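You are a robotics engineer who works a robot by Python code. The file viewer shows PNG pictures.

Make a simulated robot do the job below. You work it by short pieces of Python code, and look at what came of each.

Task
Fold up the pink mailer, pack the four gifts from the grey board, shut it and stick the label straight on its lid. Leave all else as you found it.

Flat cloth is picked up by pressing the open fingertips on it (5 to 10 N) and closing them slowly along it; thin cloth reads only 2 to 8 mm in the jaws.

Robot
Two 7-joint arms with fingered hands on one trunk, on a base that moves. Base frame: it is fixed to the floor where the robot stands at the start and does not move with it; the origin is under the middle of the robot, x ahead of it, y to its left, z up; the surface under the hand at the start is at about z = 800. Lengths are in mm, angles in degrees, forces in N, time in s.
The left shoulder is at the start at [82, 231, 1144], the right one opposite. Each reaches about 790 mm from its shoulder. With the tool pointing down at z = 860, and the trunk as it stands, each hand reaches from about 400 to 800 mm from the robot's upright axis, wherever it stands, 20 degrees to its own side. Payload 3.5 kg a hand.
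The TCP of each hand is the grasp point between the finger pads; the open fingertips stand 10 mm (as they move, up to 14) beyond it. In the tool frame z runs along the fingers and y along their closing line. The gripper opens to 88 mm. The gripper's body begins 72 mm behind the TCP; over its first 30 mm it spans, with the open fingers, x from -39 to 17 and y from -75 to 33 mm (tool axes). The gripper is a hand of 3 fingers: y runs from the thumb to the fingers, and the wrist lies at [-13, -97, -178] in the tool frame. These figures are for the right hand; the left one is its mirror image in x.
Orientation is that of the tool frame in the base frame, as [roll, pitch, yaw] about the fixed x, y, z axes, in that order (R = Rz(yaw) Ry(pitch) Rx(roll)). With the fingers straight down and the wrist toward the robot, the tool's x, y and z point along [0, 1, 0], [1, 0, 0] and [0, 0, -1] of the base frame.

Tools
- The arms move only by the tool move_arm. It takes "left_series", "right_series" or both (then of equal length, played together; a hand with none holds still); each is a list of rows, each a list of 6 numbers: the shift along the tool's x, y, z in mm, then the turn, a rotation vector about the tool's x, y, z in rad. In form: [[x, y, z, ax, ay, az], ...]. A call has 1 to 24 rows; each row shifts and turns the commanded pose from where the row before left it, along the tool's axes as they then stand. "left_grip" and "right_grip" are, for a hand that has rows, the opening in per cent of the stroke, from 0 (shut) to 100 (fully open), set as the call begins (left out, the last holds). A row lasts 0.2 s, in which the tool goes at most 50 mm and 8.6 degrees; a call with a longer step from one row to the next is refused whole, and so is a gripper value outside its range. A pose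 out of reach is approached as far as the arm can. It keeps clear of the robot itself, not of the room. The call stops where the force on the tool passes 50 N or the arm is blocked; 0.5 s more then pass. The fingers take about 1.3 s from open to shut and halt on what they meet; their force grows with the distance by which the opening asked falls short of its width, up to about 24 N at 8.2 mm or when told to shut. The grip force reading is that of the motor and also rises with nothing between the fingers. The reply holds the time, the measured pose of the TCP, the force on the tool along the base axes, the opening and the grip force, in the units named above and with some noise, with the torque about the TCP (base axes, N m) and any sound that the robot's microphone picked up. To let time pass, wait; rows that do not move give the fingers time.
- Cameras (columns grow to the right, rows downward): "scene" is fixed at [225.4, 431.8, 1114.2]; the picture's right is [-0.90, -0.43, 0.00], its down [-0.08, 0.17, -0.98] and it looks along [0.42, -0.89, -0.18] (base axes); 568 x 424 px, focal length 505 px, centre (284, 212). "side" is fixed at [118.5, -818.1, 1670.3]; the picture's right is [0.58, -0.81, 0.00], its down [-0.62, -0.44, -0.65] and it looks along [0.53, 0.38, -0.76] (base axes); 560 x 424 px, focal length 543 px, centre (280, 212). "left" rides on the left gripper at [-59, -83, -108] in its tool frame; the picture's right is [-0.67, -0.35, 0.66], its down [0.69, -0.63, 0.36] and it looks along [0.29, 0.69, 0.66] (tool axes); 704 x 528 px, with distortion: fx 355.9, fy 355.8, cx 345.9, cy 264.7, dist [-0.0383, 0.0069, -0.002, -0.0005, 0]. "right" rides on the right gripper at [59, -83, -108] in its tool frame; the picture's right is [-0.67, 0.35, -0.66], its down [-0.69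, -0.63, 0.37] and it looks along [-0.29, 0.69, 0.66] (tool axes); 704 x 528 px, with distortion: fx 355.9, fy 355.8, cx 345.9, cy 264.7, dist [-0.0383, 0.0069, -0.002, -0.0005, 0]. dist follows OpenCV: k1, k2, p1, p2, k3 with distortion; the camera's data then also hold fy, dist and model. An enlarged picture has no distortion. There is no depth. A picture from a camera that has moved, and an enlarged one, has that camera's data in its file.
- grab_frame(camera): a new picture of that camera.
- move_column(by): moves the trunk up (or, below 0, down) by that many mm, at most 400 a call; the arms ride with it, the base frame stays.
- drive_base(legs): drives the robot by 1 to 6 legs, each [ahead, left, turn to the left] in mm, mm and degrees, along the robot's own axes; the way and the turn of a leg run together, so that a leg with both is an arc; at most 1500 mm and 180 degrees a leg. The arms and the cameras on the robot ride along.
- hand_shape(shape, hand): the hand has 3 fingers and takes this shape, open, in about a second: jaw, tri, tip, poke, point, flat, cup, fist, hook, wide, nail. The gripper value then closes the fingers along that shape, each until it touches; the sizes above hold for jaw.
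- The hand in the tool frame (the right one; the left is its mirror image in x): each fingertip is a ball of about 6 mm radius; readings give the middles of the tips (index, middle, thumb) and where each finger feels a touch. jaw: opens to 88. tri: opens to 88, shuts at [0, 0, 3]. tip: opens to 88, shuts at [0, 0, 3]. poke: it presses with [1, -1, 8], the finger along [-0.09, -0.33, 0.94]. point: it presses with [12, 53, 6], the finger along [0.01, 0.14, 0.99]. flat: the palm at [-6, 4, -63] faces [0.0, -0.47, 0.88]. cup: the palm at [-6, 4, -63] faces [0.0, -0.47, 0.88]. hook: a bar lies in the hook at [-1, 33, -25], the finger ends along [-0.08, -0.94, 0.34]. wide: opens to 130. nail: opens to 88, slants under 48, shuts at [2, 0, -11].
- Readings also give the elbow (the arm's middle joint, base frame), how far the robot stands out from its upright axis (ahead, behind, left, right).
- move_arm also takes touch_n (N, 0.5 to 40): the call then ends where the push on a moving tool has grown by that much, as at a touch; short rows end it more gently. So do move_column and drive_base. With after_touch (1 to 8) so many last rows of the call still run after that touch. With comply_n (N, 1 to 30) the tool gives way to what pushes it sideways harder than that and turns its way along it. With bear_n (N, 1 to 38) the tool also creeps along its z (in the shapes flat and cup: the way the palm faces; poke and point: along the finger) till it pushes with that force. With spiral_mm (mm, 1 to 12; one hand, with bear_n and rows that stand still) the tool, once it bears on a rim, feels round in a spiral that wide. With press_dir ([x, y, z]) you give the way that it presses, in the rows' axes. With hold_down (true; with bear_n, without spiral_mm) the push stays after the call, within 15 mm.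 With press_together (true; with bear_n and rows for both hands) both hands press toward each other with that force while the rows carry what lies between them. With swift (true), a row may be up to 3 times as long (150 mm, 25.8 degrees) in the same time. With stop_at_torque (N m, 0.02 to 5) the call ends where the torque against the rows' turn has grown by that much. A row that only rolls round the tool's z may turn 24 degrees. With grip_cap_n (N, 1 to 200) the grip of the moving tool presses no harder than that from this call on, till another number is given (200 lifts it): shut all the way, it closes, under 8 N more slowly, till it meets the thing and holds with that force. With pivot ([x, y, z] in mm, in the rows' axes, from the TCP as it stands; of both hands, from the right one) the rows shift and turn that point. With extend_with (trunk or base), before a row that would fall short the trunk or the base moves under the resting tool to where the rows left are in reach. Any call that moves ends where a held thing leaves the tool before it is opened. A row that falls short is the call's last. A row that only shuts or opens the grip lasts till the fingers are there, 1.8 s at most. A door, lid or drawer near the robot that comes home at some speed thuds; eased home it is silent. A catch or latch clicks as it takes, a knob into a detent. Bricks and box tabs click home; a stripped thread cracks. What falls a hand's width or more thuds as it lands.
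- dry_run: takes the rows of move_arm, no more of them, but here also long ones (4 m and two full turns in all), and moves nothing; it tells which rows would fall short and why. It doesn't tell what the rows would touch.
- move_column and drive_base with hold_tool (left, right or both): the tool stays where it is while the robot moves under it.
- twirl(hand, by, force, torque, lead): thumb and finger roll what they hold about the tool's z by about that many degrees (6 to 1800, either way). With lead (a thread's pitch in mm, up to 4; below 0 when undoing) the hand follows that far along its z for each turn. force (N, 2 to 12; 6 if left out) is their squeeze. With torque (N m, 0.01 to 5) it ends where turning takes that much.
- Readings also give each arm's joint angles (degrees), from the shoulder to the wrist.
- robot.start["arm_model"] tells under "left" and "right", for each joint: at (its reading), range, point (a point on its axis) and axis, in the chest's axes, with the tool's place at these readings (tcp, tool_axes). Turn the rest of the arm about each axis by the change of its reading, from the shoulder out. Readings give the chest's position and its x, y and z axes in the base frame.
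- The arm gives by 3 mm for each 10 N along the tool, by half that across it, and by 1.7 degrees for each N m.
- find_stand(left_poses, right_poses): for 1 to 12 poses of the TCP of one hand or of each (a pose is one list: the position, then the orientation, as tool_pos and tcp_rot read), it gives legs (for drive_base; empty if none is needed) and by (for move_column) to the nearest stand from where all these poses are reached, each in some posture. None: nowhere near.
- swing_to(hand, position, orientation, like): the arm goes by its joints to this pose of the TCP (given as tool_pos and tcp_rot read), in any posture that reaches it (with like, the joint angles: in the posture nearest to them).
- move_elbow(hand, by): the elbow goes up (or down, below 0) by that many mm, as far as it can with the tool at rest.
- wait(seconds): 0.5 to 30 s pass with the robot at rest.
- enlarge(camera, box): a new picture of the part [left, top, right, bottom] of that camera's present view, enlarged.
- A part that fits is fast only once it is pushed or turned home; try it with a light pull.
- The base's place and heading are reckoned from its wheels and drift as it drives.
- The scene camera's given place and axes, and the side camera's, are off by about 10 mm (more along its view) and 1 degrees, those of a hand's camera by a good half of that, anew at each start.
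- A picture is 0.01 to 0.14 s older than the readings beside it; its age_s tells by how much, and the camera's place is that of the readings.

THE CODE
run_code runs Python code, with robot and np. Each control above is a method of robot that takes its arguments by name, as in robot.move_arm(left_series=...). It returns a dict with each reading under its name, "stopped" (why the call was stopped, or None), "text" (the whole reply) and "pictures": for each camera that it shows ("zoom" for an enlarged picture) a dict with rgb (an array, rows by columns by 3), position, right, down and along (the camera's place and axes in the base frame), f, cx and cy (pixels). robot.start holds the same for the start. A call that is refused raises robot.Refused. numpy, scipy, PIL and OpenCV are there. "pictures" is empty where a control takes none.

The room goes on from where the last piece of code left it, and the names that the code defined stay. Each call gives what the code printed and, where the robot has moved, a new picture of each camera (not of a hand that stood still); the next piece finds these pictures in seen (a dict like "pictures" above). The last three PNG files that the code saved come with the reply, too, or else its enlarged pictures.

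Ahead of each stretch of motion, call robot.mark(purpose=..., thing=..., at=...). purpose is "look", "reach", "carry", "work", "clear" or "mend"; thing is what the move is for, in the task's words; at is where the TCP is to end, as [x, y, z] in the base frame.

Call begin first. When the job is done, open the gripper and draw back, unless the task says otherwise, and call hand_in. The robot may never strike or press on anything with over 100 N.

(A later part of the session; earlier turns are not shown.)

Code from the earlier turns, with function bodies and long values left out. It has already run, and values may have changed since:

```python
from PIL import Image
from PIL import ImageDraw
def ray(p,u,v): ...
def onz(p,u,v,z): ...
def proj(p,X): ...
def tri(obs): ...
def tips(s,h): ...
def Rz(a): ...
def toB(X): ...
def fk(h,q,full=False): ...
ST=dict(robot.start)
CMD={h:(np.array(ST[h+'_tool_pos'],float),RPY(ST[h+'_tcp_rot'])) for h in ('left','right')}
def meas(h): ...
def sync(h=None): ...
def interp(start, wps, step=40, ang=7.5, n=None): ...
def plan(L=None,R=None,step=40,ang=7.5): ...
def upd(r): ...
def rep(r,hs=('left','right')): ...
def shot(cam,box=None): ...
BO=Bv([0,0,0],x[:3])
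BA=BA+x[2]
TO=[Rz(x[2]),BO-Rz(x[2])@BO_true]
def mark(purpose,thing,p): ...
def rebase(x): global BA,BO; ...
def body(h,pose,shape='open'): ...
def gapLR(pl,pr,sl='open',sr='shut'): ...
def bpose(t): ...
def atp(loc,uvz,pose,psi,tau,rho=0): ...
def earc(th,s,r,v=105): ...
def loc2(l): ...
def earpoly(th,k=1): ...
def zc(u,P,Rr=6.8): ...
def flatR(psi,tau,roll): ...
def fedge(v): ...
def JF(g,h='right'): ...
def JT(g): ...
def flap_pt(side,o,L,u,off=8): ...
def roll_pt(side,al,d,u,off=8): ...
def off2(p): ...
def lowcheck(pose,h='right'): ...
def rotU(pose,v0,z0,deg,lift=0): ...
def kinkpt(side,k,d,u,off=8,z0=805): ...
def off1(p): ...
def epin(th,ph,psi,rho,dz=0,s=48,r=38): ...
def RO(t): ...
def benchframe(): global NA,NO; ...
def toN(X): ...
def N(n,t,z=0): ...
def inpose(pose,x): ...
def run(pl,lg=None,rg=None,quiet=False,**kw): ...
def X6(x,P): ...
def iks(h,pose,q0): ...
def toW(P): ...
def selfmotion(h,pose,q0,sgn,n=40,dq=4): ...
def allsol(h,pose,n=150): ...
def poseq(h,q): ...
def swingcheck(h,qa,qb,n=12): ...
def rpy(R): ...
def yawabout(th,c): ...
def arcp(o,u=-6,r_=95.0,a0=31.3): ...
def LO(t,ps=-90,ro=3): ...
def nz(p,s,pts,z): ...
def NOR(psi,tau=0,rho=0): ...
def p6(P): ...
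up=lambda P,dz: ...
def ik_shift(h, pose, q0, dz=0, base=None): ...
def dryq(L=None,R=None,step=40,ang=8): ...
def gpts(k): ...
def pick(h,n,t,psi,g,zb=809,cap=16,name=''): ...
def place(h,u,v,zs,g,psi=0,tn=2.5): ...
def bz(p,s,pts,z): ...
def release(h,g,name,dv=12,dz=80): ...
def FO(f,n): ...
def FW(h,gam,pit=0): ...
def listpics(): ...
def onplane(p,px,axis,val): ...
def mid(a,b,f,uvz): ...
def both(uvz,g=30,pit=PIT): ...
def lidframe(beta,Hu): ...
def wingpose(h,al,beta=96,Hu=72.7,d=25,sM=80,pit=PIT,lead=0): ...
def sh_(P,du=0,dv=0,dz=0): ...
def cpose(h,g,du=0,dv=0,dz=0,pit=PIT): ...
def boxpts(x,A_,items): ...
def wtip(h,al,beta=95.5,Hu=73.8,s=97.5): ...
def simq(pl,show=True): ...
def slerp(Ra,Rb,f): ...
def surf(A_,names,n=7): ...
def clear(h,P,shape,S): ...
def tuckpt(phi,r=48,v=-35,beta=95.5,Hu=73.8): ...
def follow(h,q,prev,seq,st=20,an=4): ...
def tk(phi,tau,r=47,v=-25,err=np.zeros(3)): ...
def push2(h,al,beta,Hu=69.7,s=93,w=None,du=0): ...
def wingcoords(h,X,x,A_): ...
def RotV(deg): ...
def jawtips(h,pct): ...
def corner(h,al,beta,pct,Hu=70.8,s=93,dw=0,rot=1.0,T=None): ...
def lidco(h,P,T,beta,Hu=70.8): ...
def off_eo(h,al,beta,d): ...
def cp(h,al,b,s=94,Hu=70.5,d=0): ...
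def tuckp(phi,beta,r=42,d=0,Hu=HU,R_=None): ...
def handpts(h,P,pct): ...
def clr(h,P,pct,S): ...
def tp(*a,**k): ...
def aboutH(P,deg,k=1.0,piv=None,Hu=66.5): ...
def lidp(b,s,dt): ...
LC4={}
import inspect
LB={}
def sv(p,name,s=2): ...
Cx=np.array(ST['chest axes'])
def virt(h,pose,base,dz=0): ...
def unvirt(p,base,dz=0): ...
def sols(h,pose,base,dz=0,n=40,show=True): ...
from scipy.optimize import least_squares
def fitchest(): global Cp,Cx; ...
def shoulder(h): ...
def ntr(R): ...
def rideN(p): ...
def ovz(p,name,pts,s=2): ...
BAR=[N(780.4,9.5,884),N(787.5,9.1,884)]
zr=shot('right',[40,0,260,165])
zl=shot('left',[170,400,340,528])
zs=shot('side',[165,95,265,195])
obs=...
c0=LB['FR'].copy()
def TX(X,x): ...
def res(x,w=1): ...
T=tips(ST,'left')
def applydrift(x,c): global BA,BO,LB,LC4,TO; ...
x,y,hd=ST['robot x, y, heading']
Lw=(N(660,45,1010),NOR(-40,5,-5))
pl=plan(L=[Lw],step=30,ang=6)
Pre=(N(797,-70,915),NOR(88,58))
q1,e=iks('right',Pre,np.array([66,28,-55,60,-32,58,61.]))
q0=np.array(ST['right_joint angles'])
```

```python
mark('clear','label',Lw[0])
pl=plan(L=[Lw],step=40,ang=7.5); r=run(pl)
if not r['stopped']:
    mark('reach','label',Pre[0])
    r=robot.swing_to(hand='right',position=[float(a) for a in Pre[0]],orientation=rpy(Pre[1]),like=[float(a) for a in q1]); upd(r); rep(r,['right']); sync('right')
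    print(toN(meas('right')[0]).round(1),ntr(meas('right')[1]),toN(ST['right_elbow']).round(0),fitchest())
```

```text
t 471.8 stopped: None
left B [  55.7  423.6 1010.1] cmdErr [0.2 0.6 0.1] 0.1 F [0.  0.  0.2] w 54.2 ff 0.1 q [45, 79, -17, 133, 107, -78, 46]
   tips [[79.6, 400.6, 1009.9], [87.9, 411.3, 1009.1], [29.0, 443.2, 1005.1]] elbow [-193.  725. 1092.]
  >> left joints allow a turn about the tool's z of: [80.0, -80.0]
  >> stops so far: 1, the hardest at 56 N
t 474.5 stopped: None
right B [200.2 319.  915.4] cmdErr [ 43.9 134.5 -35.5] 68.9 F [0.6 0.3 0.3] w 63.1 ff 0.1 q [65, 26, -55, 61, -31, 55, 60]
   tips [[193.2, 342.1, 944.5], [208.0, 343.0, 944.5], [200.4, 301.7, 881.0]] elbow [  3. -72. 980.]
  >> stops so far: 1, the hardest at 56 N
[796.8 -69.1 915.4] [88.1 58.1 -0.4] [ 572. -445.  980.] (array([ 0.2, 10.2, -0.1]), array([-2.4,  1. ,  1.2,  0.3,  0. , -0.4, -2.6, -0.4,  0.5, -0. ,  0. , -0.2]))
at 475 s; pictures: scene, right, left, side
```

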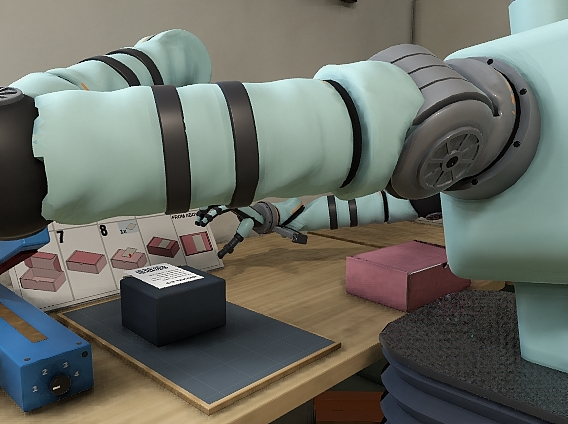

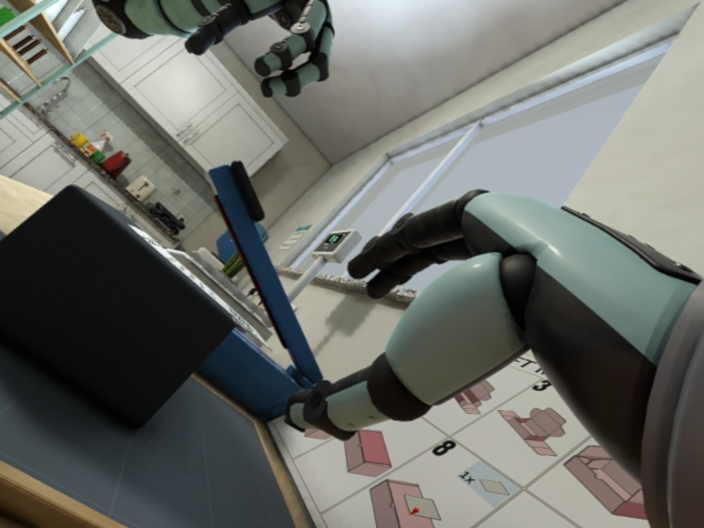

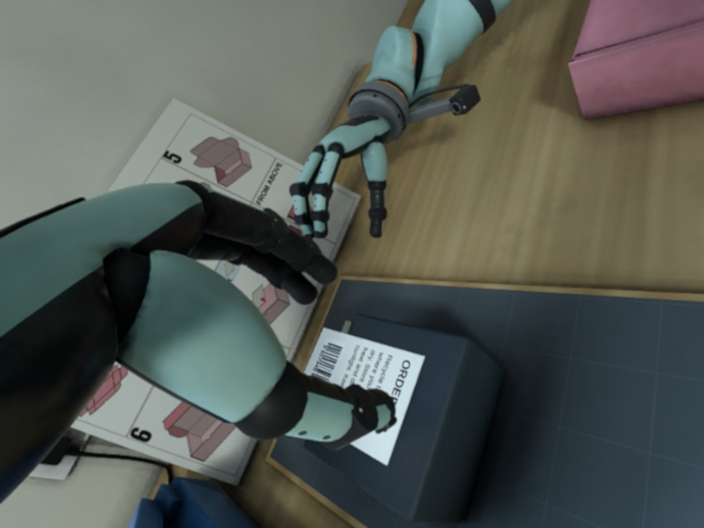

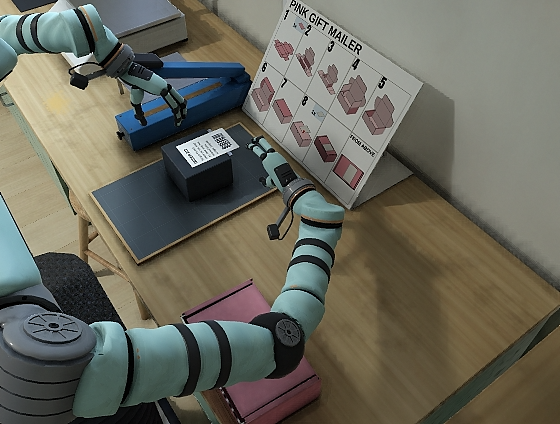

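```python
BAR=[N(780.4,9.5,884),N(787.5,9.1,884)]
zr=shot('right',[190,280,320,378]); print(ovz(zr,'a.png',list(LB.values())+BAR,1.6))
zl=shot('left',[270,200,470,380]); print(ovz(zl,'b.png',list(LB.values())+BAR+list(tips(ST,'right')),1.6))
zs=shot('side',[195,115,295,195]); print(ovz(zs,'c.png',list(LB.values())+list(tips(ST,'right')),2))
print(ST['right_fingertips'])
```

```text
[[-367.0, -401.0], [569.0, 417.0], [717.0, 604.0], [-537.0, -484.0], [421.0, 368.0], [497.0, 434.0]]
[[640.0, 1251.0], [185.0, 960.0], [346.0, 590.0], [819.0, 731.0], [476.0, 565.0], [451.0, 558.0], [341.0, 154.0], [291.0, 156.0], [594.0, 152.0]]
[[-172.0, 336.0], [315.0, 135.0], [503.0, 338.0], [3.0, 556.0], [583.0, 335.0], [649.0, 304.0], [733.0, 688.0]]
[[6.1, 37.0, 4.4], [-8.7, 37.2, 4.8], [0.5, -38.3, 3.5]]
at 475 s; pictures: a.png, b.png, c.png
```

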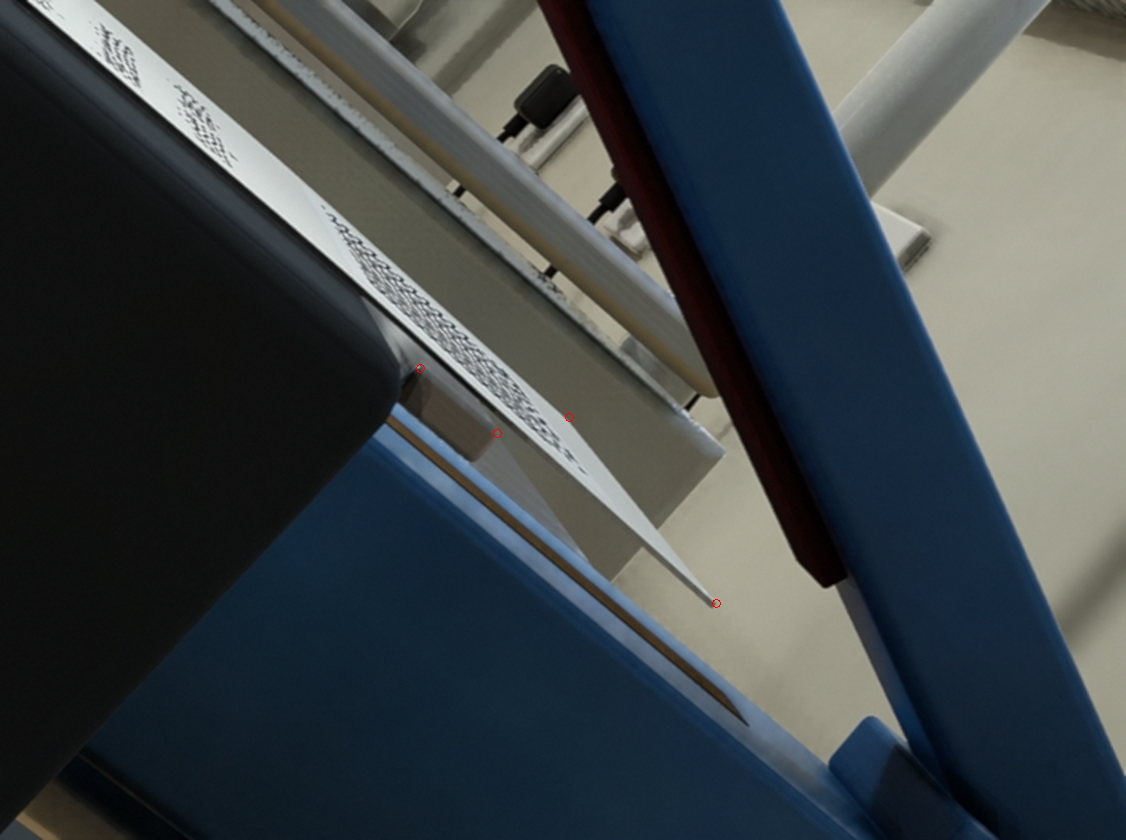

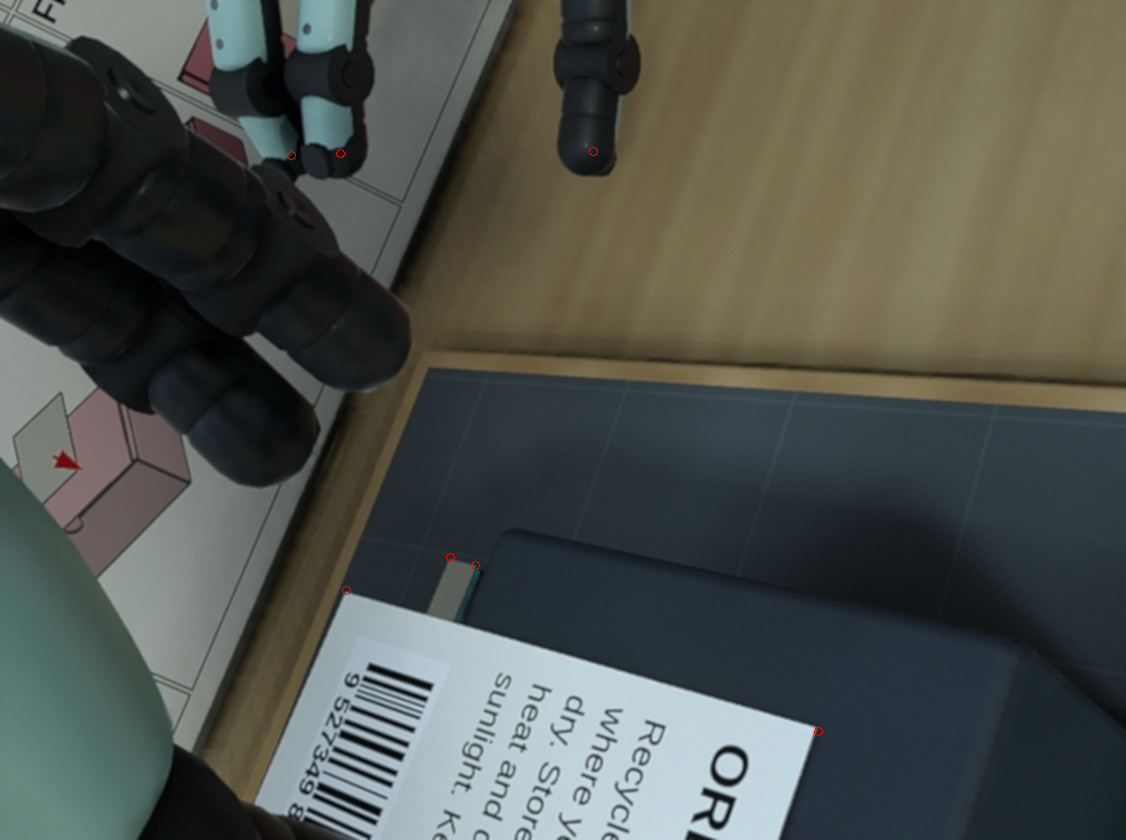

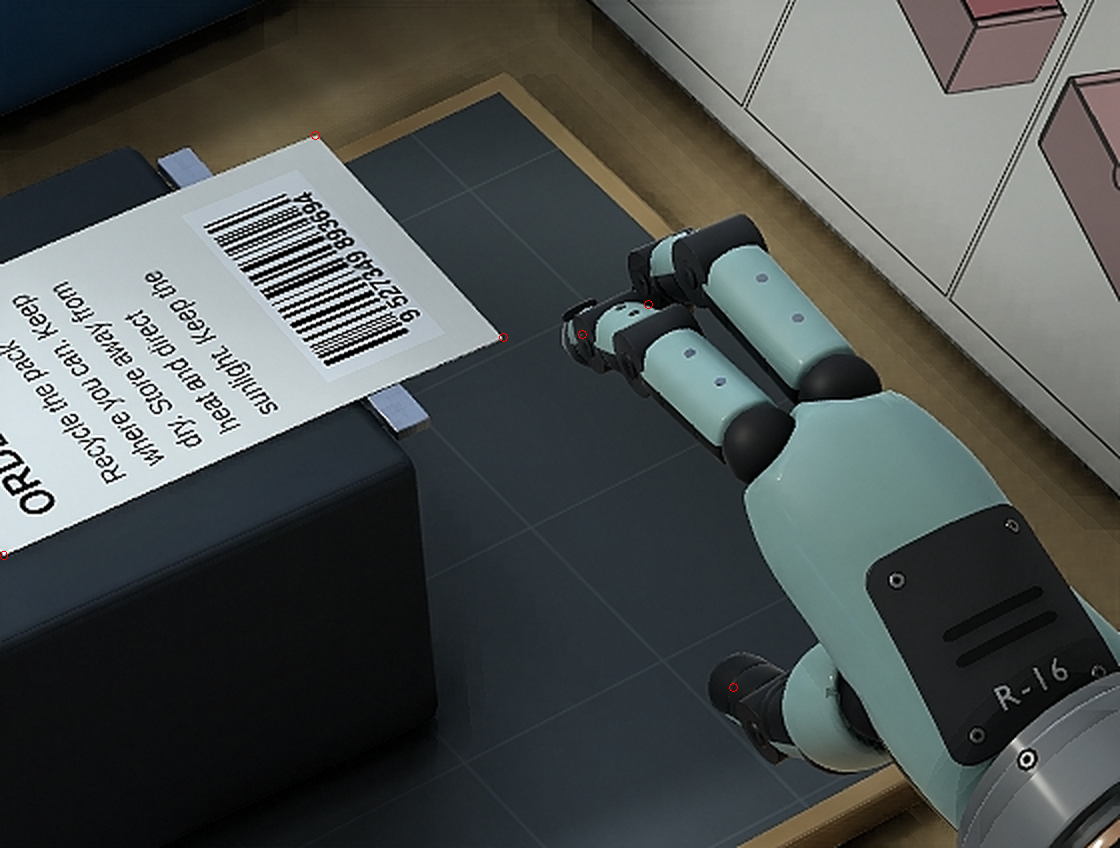

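```python
Rp=NOR(88,58); Pp=(N(801,30.5,886.5),Rp)
pl={'right':interp(CMD['right'],[(N(799,-45,897),Rp),(N(799.7,-15,887.5),Rp)],step=16)+interp((N(799.7,-15,887.5),Rp),[Pp],step=10)}
pl['right']+=[Pp]
simq(pl); run(pl,dry=True)
mark('reach','label',Pp[0])
r=run(pl,rg=28)
print(toN(meas('right')[0]).round(1),ntr(meas('right')[1]),toN(ST['right_elbow']).round(0)); print(toN(tips(ST,'right')).round(1))
zr=shot('right',[230,270,400,398]); print(ovz(zr,'a.png',list(LB.values())+BAR,1.6))
zl=shot('left',[280,270,400,360]); print(ovz(zl,'b.png',list(LB.values())+BAR+list(tips(ST,'right')),1.6))
zs=shot('side',[195,115,275,175]); print(ovz(zs,'c.png',list(LB.values())+list(tips(ST,'right')),2))
```

```text
right 0 [ 66.  23. -56.  56. -32.  57.  58.] 0.0 elbowN [ 575. -424.  976.]
right 2 [ 67.  17. -56.  49. -32.  59.  55.] 0.1 elbowN [ 577. -393.  974.]
right 4 [ 69.  12. -56.  43. -32.  60.  54.] 0.1 elbowN [ 578. -365.  976.]
right 6 [ 71.   9. -56.  38. -32.  61.  52.] 0.1 elbowN [ 578. -344.  981.]
right 8 [ 73.   5. -56.  31. -32.  62.  50.] 0.3 elbowN [ 577. -320.  987.]
right 9 [ 73.   5. -56.  31. -32.  62.  50.] 0.3 elbowN [ 577. -320.  987.]
10 every row is in reach
right fingertips at the last pose, as now bent (base frame): [[772.0, -220.0, 915.0], [786.0, -226.0, 915.0], [762.0, -260.0, 852.0]]
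t 477.4 stopped: None
right B [197.6 417.6 884.9] cmdErr [ 0.3 -1.1 -1.6] 0.6 F [ 0.4 -0.  -0.3] w 23.2 ff 0.1 q [72, 6, -56, 34, -32, 61, 52]
   tips [[191.7, 429.1, 899.0], [205.3, 430.7, 897.8], [198.3, 410.1, 867.2]] elbow [  2.  46. 986.]
  >> right joints allow a turn about the tool's z of: [190.0, 0.0]
  >> stops so far: 1, the hardest at 56 N
[801.2  29.4 884.9] [87.6 57.7  0.7] [ 579. -327.  986.]
[[796.2  41.2 899. ]
 [809.9  41.9 897.8]
 [801.4  21.8 867.2]]
[[-437.0, -563.0], [552.0, 343.0], [899.0, 547.0], [-612.0, -872.0], [611.0, 254.0], [701.0, 337.0]]
[[998.0, 1856.0], [86.0, 1272.0], [410.0, 530.0], [1358.0, 812.0], [670.0, 480.0], [620.0, 465.0], [329.0, 709.0], [244.0, 692.0], [582.0, 624.0]]
[[-267.0, 448.0], [377.0, 183.0], [625.0, 450.0], [-35.0, 738.0], [457.0, 344.0], [531.0, 312.0], [568.0, 554.0]]
at 477 s; pictures: scene, right, side, a.png, b.png, c.png
```

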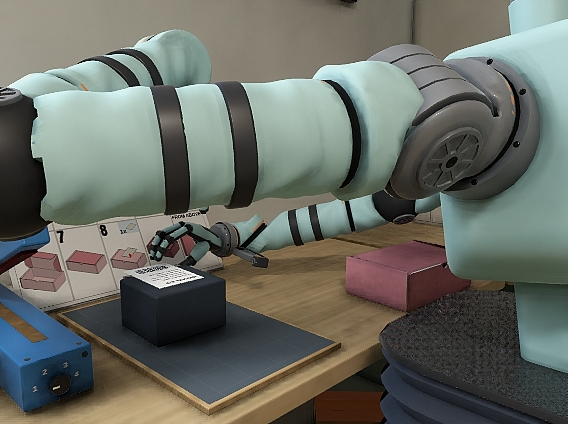

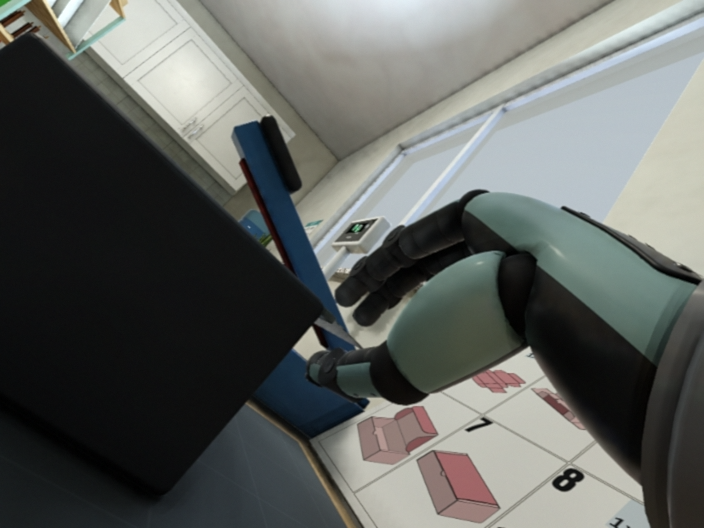

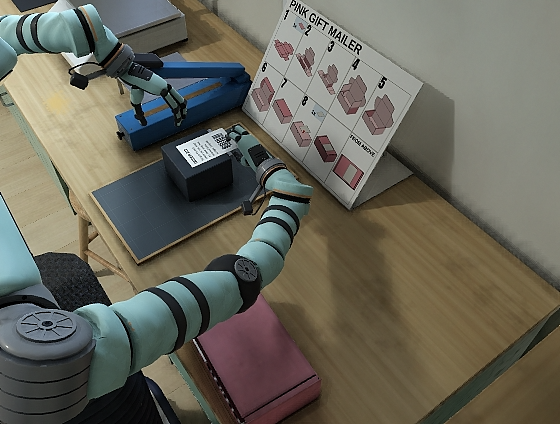

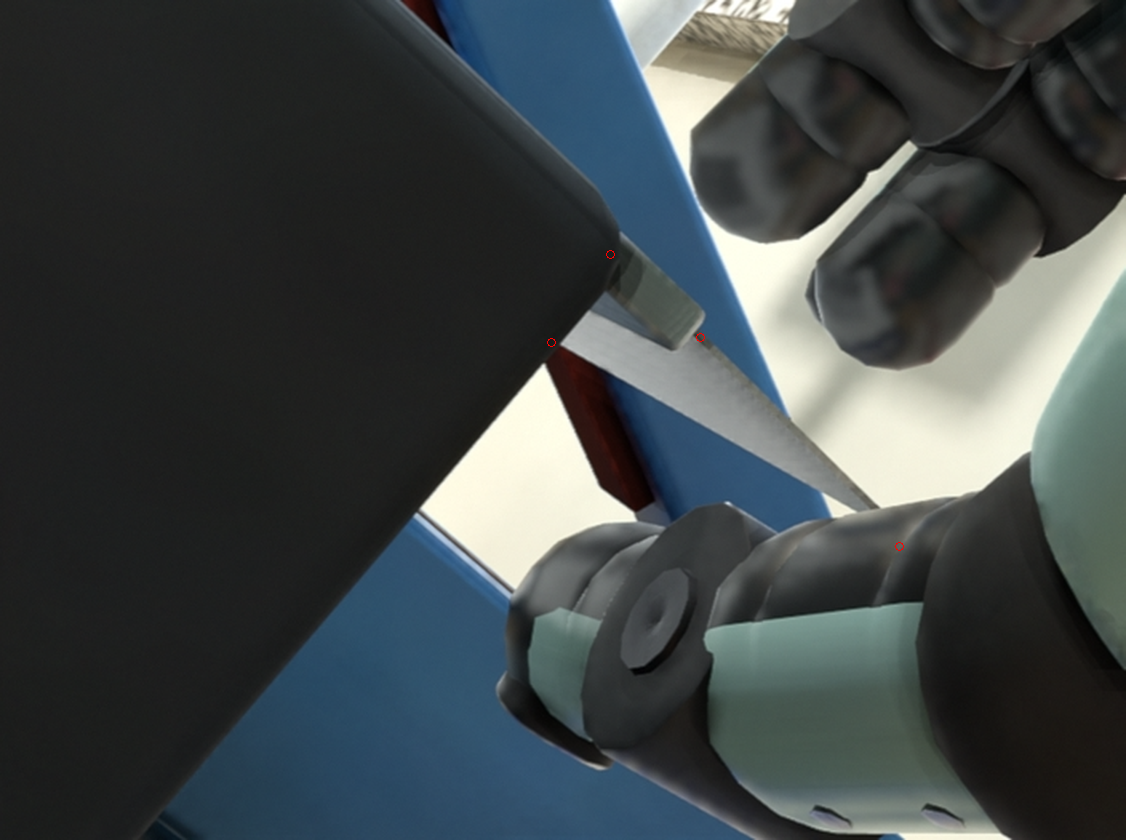

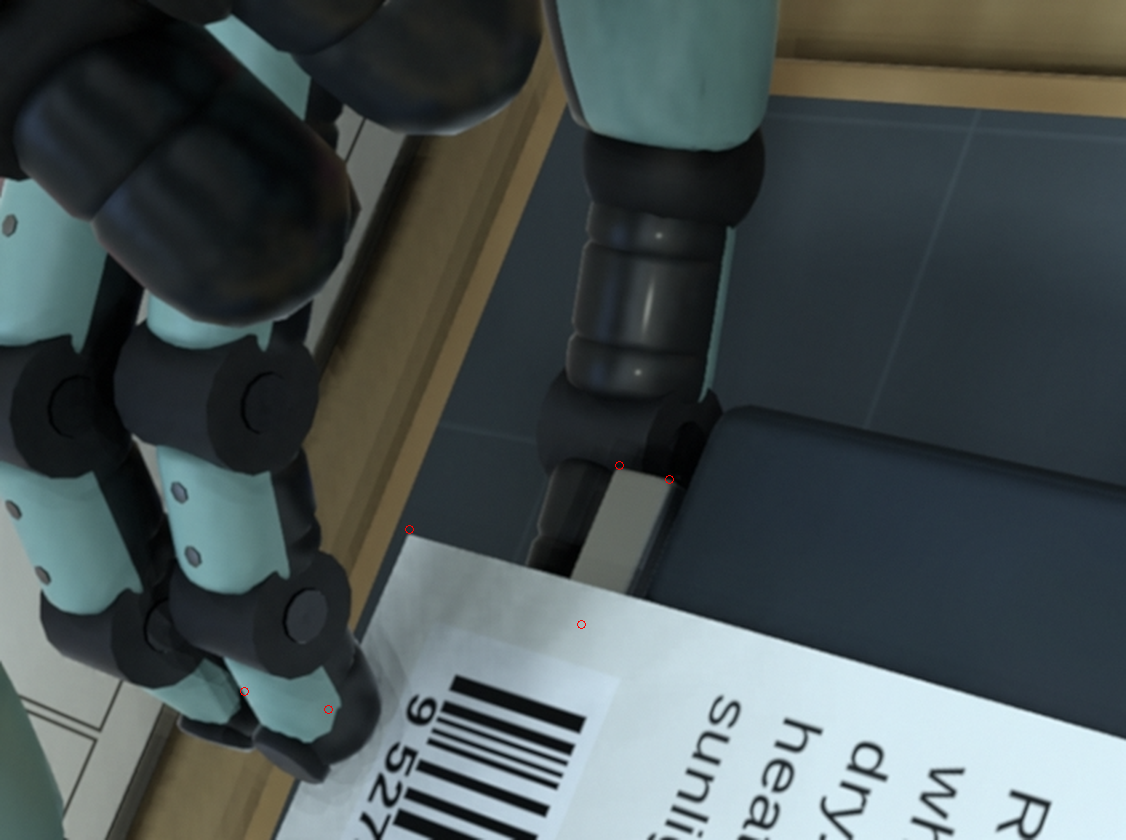

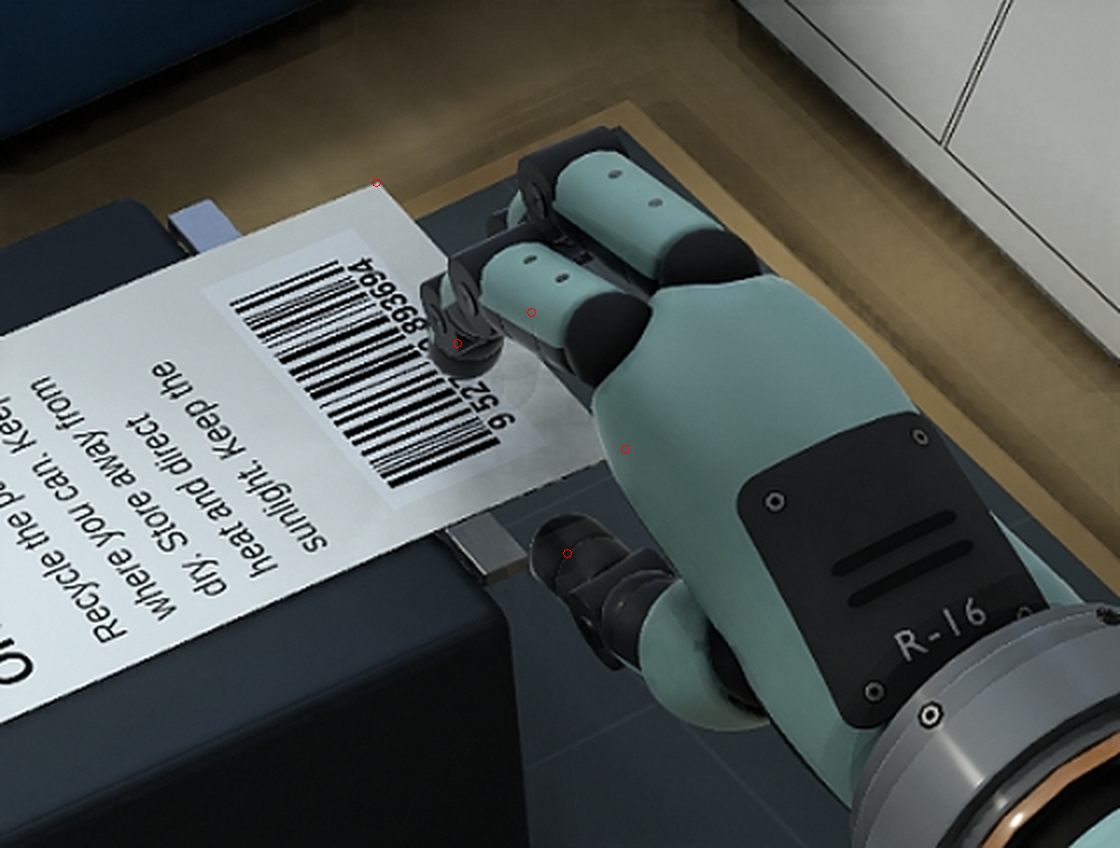

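```python
Pq=(N(799.5,33.5,888),Rp)
mark('reach','label',Pq[0])
r=run({'right':[Pq]*9},rg=0,grip_cap_n=12)
print(toN(meas('right')[0]).round(1),ntr(meas('right')[1])); print(toN(tips(ST,'right')).round(1)); print([l for l in r['text'].split('\n') if 'touch' in l or 'feel' in l or 'sound' in l])
zr=shot('right',[230,270,400,398]); print(ovz(zr,'a.png',list(LB.values())+BAR,1.6))
zl=shot('left',[280,290,460,480]); print(ovz(zl,'b.png',list(LB.values())+BAR,1.6))
zs=shot('side',[165,115,265,190]); print(ovz(zs,'c.png',list(LB.values()),2))
```

```text
t 479.3 stopped: None
right B [194.5 421.7 888.4] cmdErr [-1.   0.1  0.4] 0.5 F [0.5 3.2 3.4] w 0.0 ff 11.8 q [72, 6, -56, 35, -32, 60, 52]
   tips [[187.7, 425.7, 890.6], [204.5, 426.8, 890.9], [195.0, 421.4, 884.3]] elbow [  2.  46. 986.]
  >> right_touch: [[6.4, 1.5, 4.4], [-9.9, 1.1, 4.0], [-0.4, 0.0, 1.0]]
  >> right joints allow a turn about the tool's z of: [190.0, 0.0]
  >> stops so far: 1, the hardest at 56 N
[798.5  33.7 888.4] [87.9 58.   0.6]
[[792.   38.2 890.6]
 [808.8  38.  890.9]
 [799.   33.4 884.3]]
['right_touch: [[6.4, 1.5, 4.4], [-9.9, 1.1, 4.0], [-0.4, 0.0, 1.0]]']
[[-432.0, -540.0], [572.0, 381.0], [940.0, 608.0], [-610.0, -847.0], [650.0, 315.0], [742.0, 400.0]]
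[[633.0, 775.0], [209.0, 504.0], [360.0, 160.0], [800.0, 290.0], [481.0, 136.0], [457.0, 129.0]]
[[123.0, 359.0], [637.0, 147.0], [836.0, 361.0], [308.0, 591.0]]
at 479 s; pictures: scene, right, side, a.png, b.png, c.png
```

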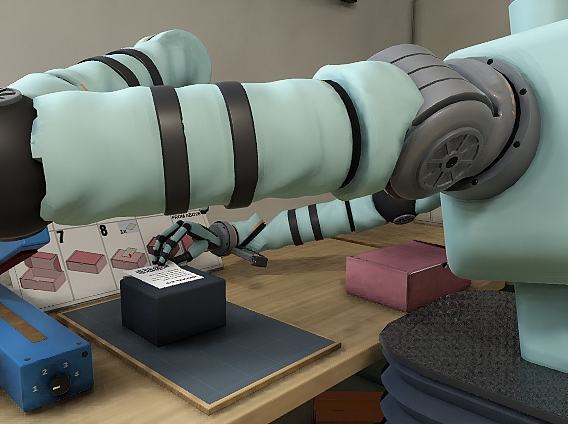

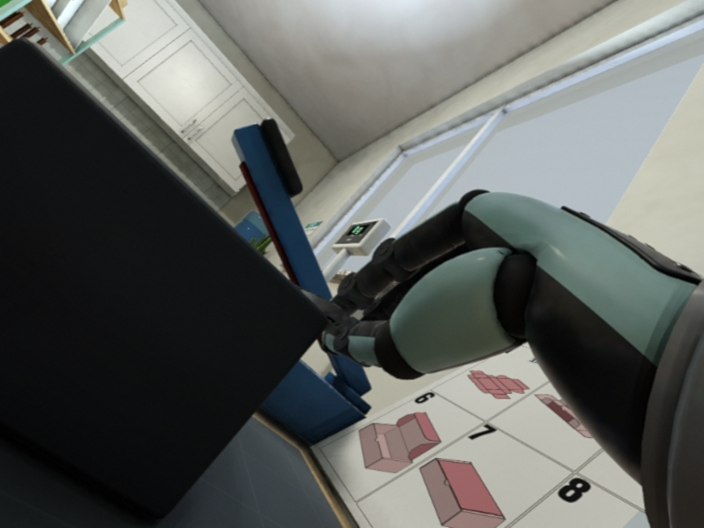

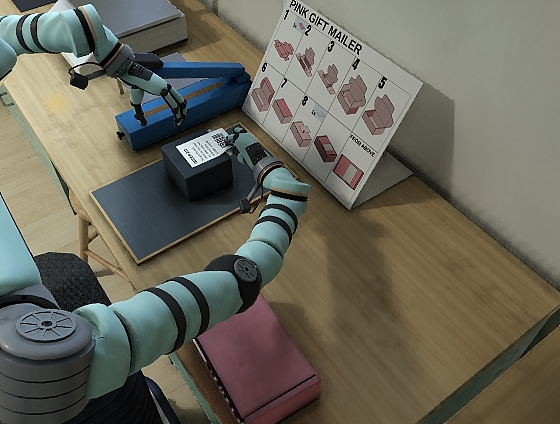

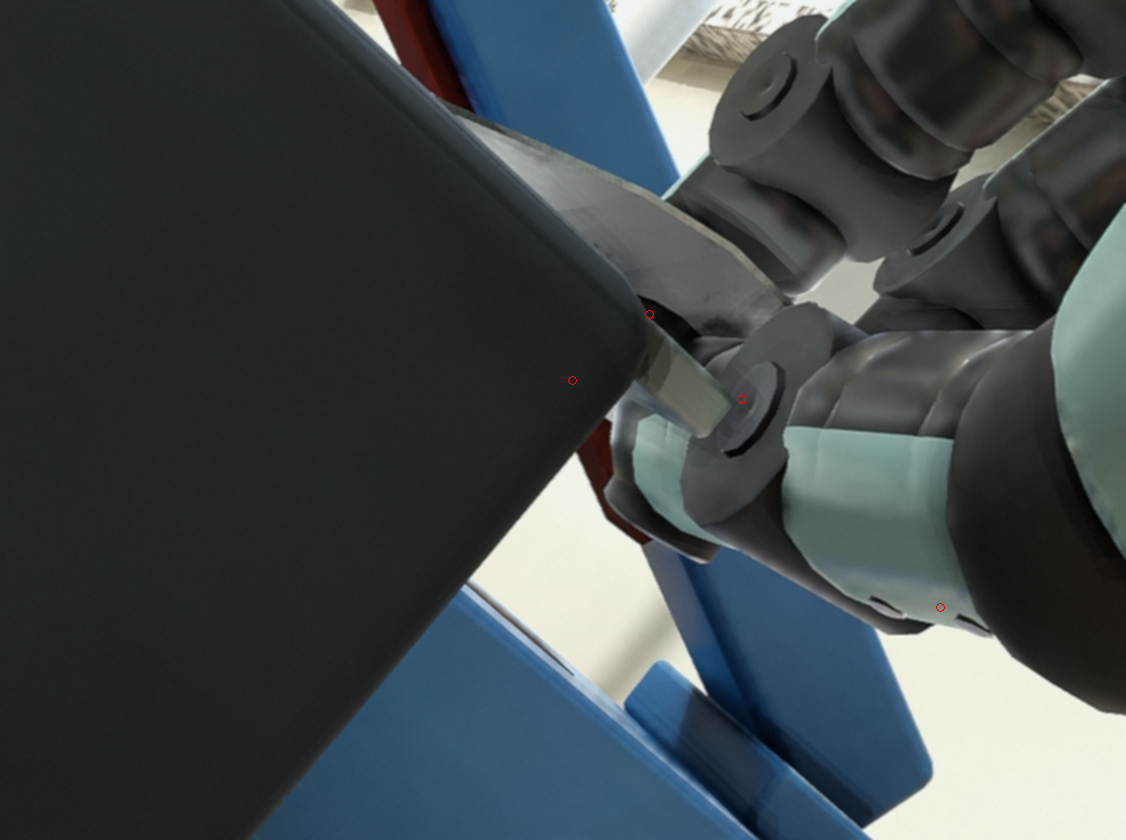

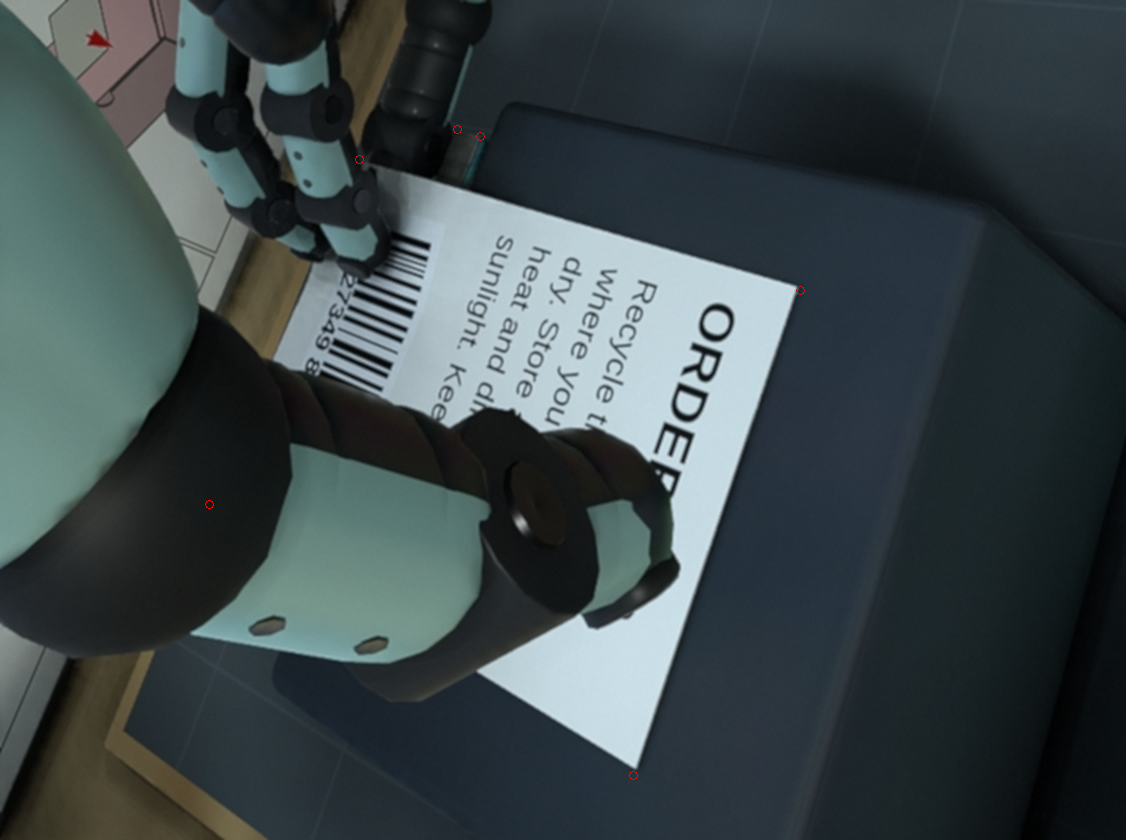

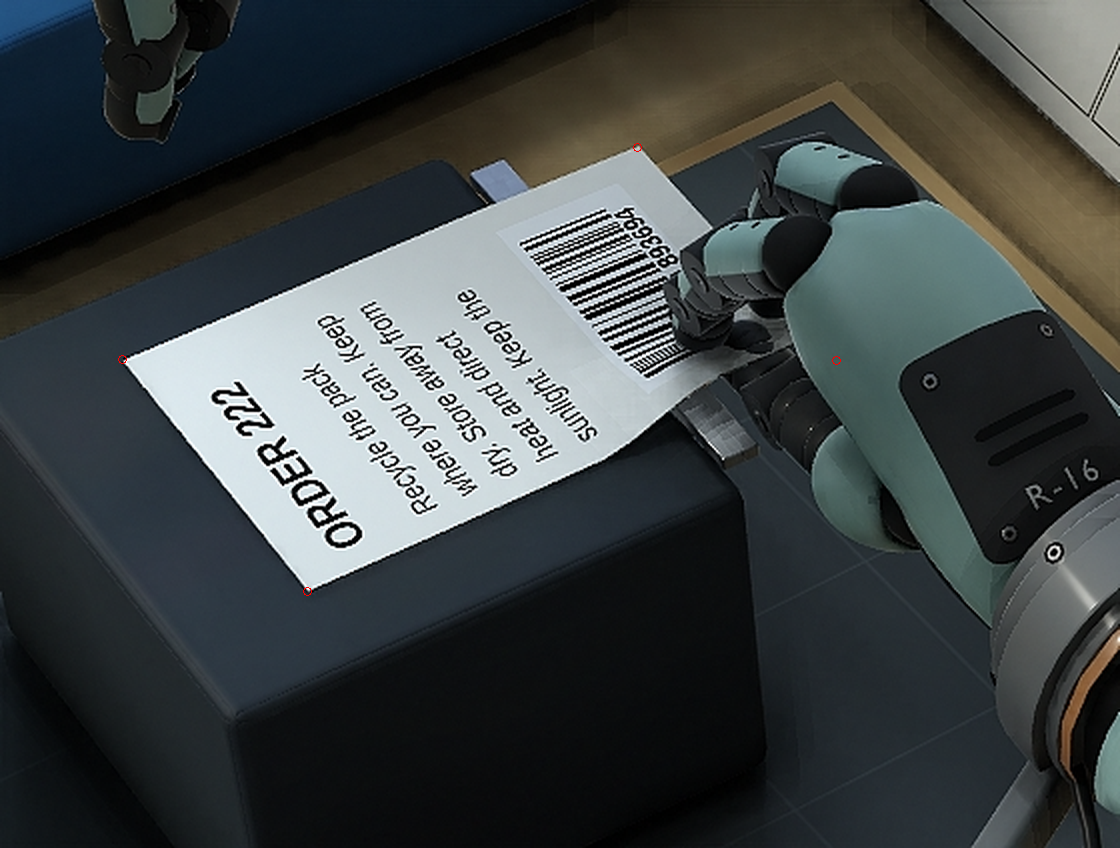

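```python
W1=(N(797,34,903),NOR(88,60)); W2=(N(788,36,930),NOR(88,65))
mark('carry','label',W2[0])
pl={'right':interp(CMD['right'],[W1,W2],step=6,ang=2)}
r=run(pl,touch_n=10)
print(toN(meas('right')[0]).round(1),ntr(meas('right')[1]))
zl=shot('left',[250,280,460,480]); sv(zl,'b.png',1.4)
zs=shot('side',[165,100,275,190]); sv(zs,'c.png',2)
zc=shot('scene',[110,220,235,320]); sv(zc,'a.png',2)
```

```text
t 481.6 stopped: None
right B [183.4 421.5 931.6] cmdErr [-0.5 -1.7  1.6] 0.7 F [0.  0.  0.2] w 0.0 ff 11.6 q [69, 10, -52, 48, -29, 55, 54]
   tips [[178.1, 424.8, 934.2], [193.0, 425.9, 932.8], [183.9, 421.7, 927.5]] elbow [ -4.  20. 977.]
  >> right_touch: [[6.1, 0.6, 2.6], [-9.8, -1.2, 3.2], [0.3, -1.5, 2.1]]
  >> right joints allow a turn about the tool's z of: [170.0, -20.0]
  >> stops so far: 1, the hardest at 56 N
[787.4  34.3 931.6] [87.5 64.6  0.9]
at 482 s; pictures: scene, right, side, b.png, c.png, a.png
```

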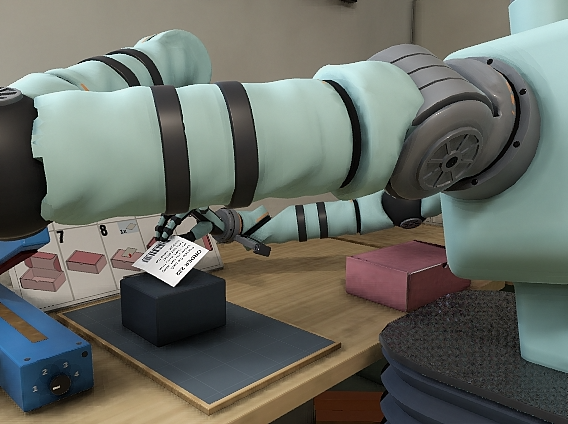

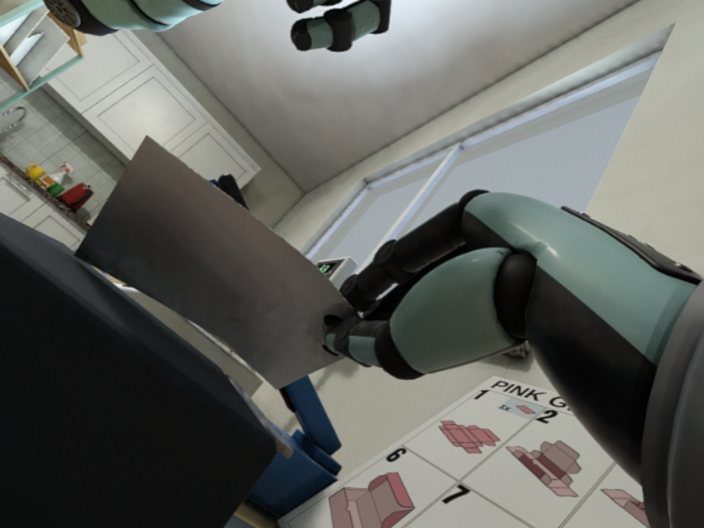

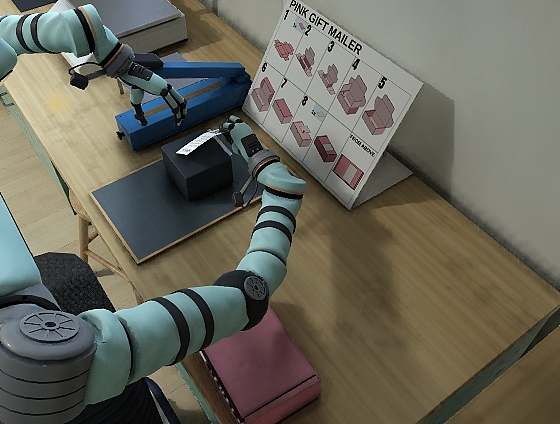

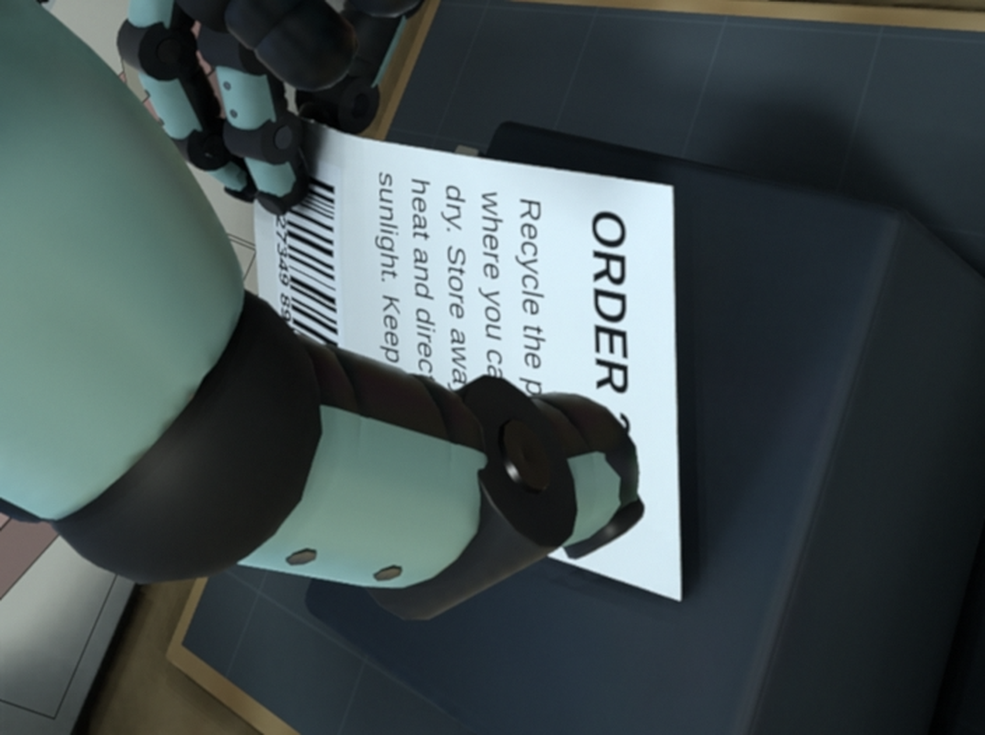

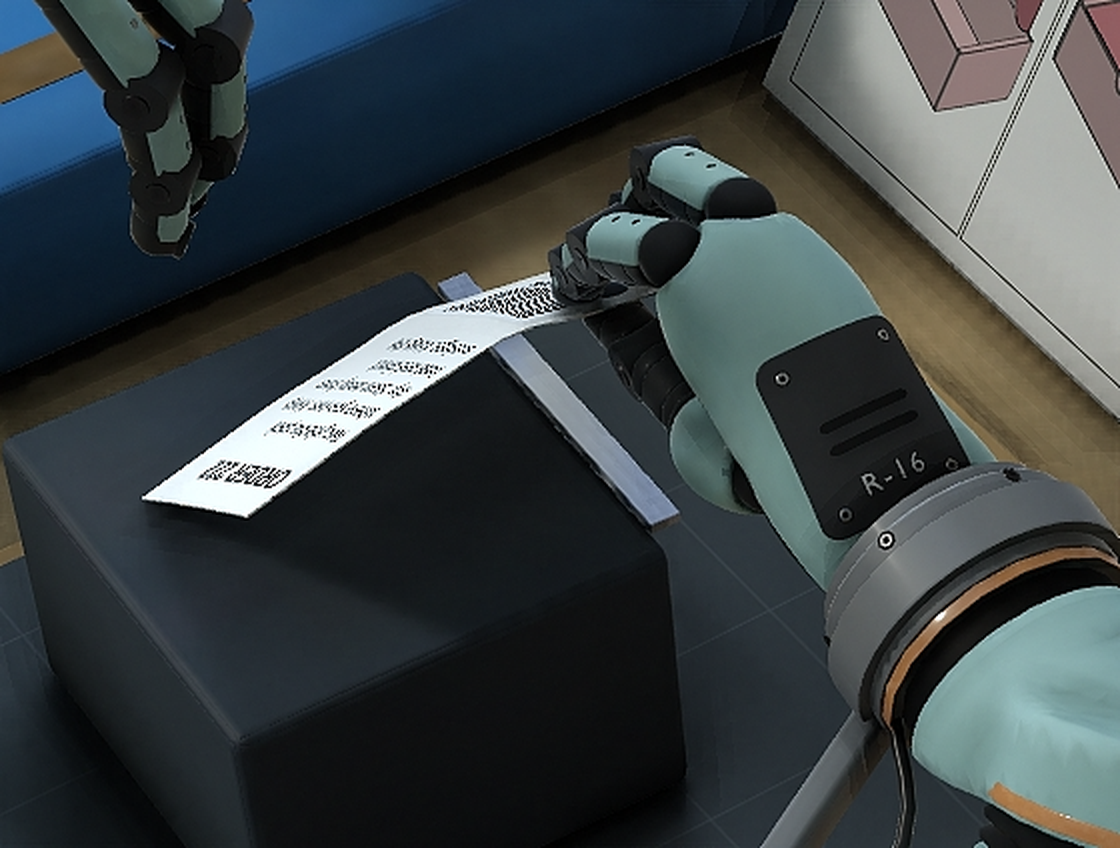

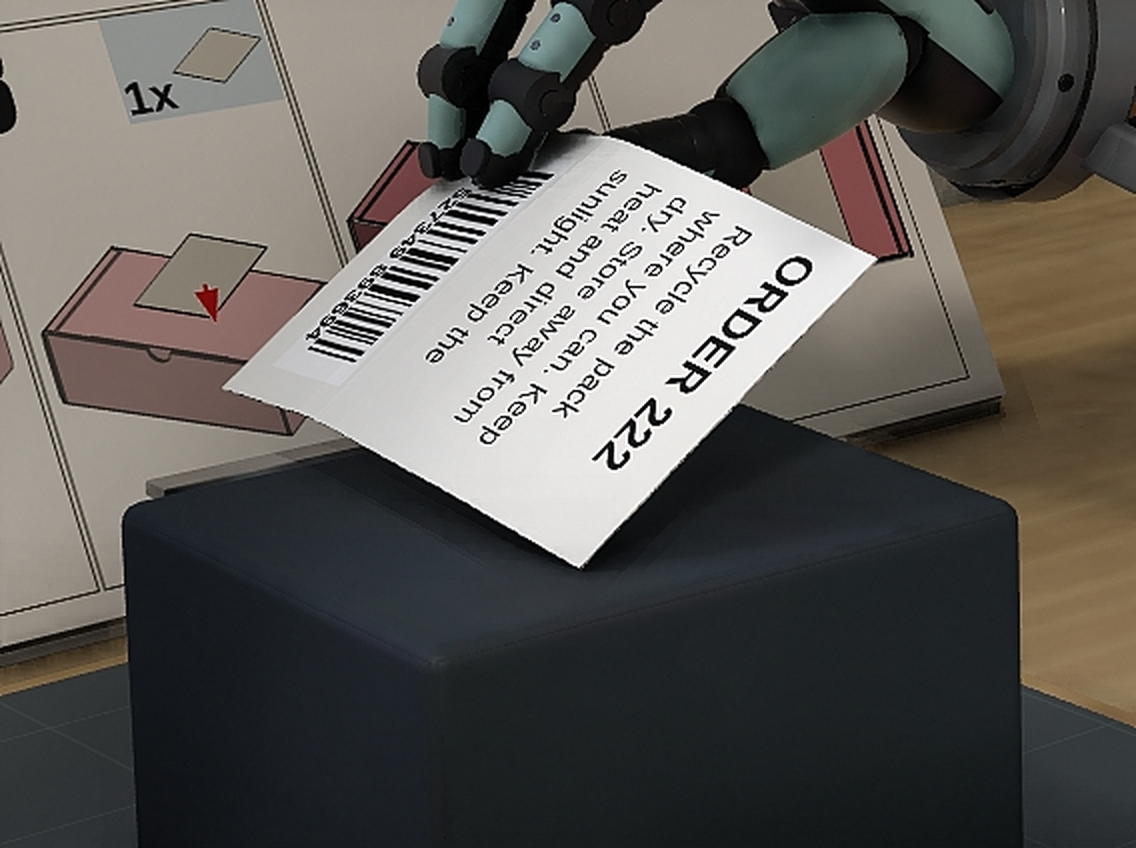

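```python
zr=shot('right',[60,120,380,400]); sv(zr,'a.png',1.6)
pr=shot('right')
O={'NL':[(zc,582/2,569/2),(zs,142/2,497/2),(zl,682/1.4,600/1.4)],'NR':[(zc,877/2,260/2),(zs,246/2,516/2),(zl,673/1.4,185/1.4),(pr,147,135)],'FL':[(zc,223/2,387/2),(pr,278,389)],
   'KL':[(zc,300/2,413/2),(zs,400/2,320/2)],'KR':[(zc,608/2,138/2),(zl,345/1.4,135/1.4)]}
H={}; m=meas('right')
for k,o in O.items():
    X,e=tri(o); H[k]=X; print(k,toN(X).round(1),np.round(e,1),'tool',(m[1].T@(X-m[0])).round(1))
for a,b in[('NL','NR'),('NL','FL'),('KL','FL'),('KL','NL'),('KR','NR'),('KL','KR')]: print(a,b,np.linalg.norm(H[a]-H[b]).round(1))
```

```text
NL [690.5  82.3 885.6] [0.4 0.5 0.3] tool [ 97.9 -22.8  60.9]
NR [688.7  20.1 928.5] [0.5 0.2 0.6 0.7] tool [ 98.3 -10.8 -13.8]
FL [802.5  85.9 894.8] [0.1 0.1] tool [-13.9 -10.9  62.7]
KL [764.2  90.7 897.6] [1.7 1.7] tool [24.5 -7.  64.9]
KR [763.2  26.2 939.2] [0.1 0.1] tool [ 24.    2.9 -11.2]
NL NR 75.6
NL FL 112.4
KL FL 38.7
KL NL 75.1
KR NR 75.5
KL KR 76.8
at 482 s; pictures: a.png
```

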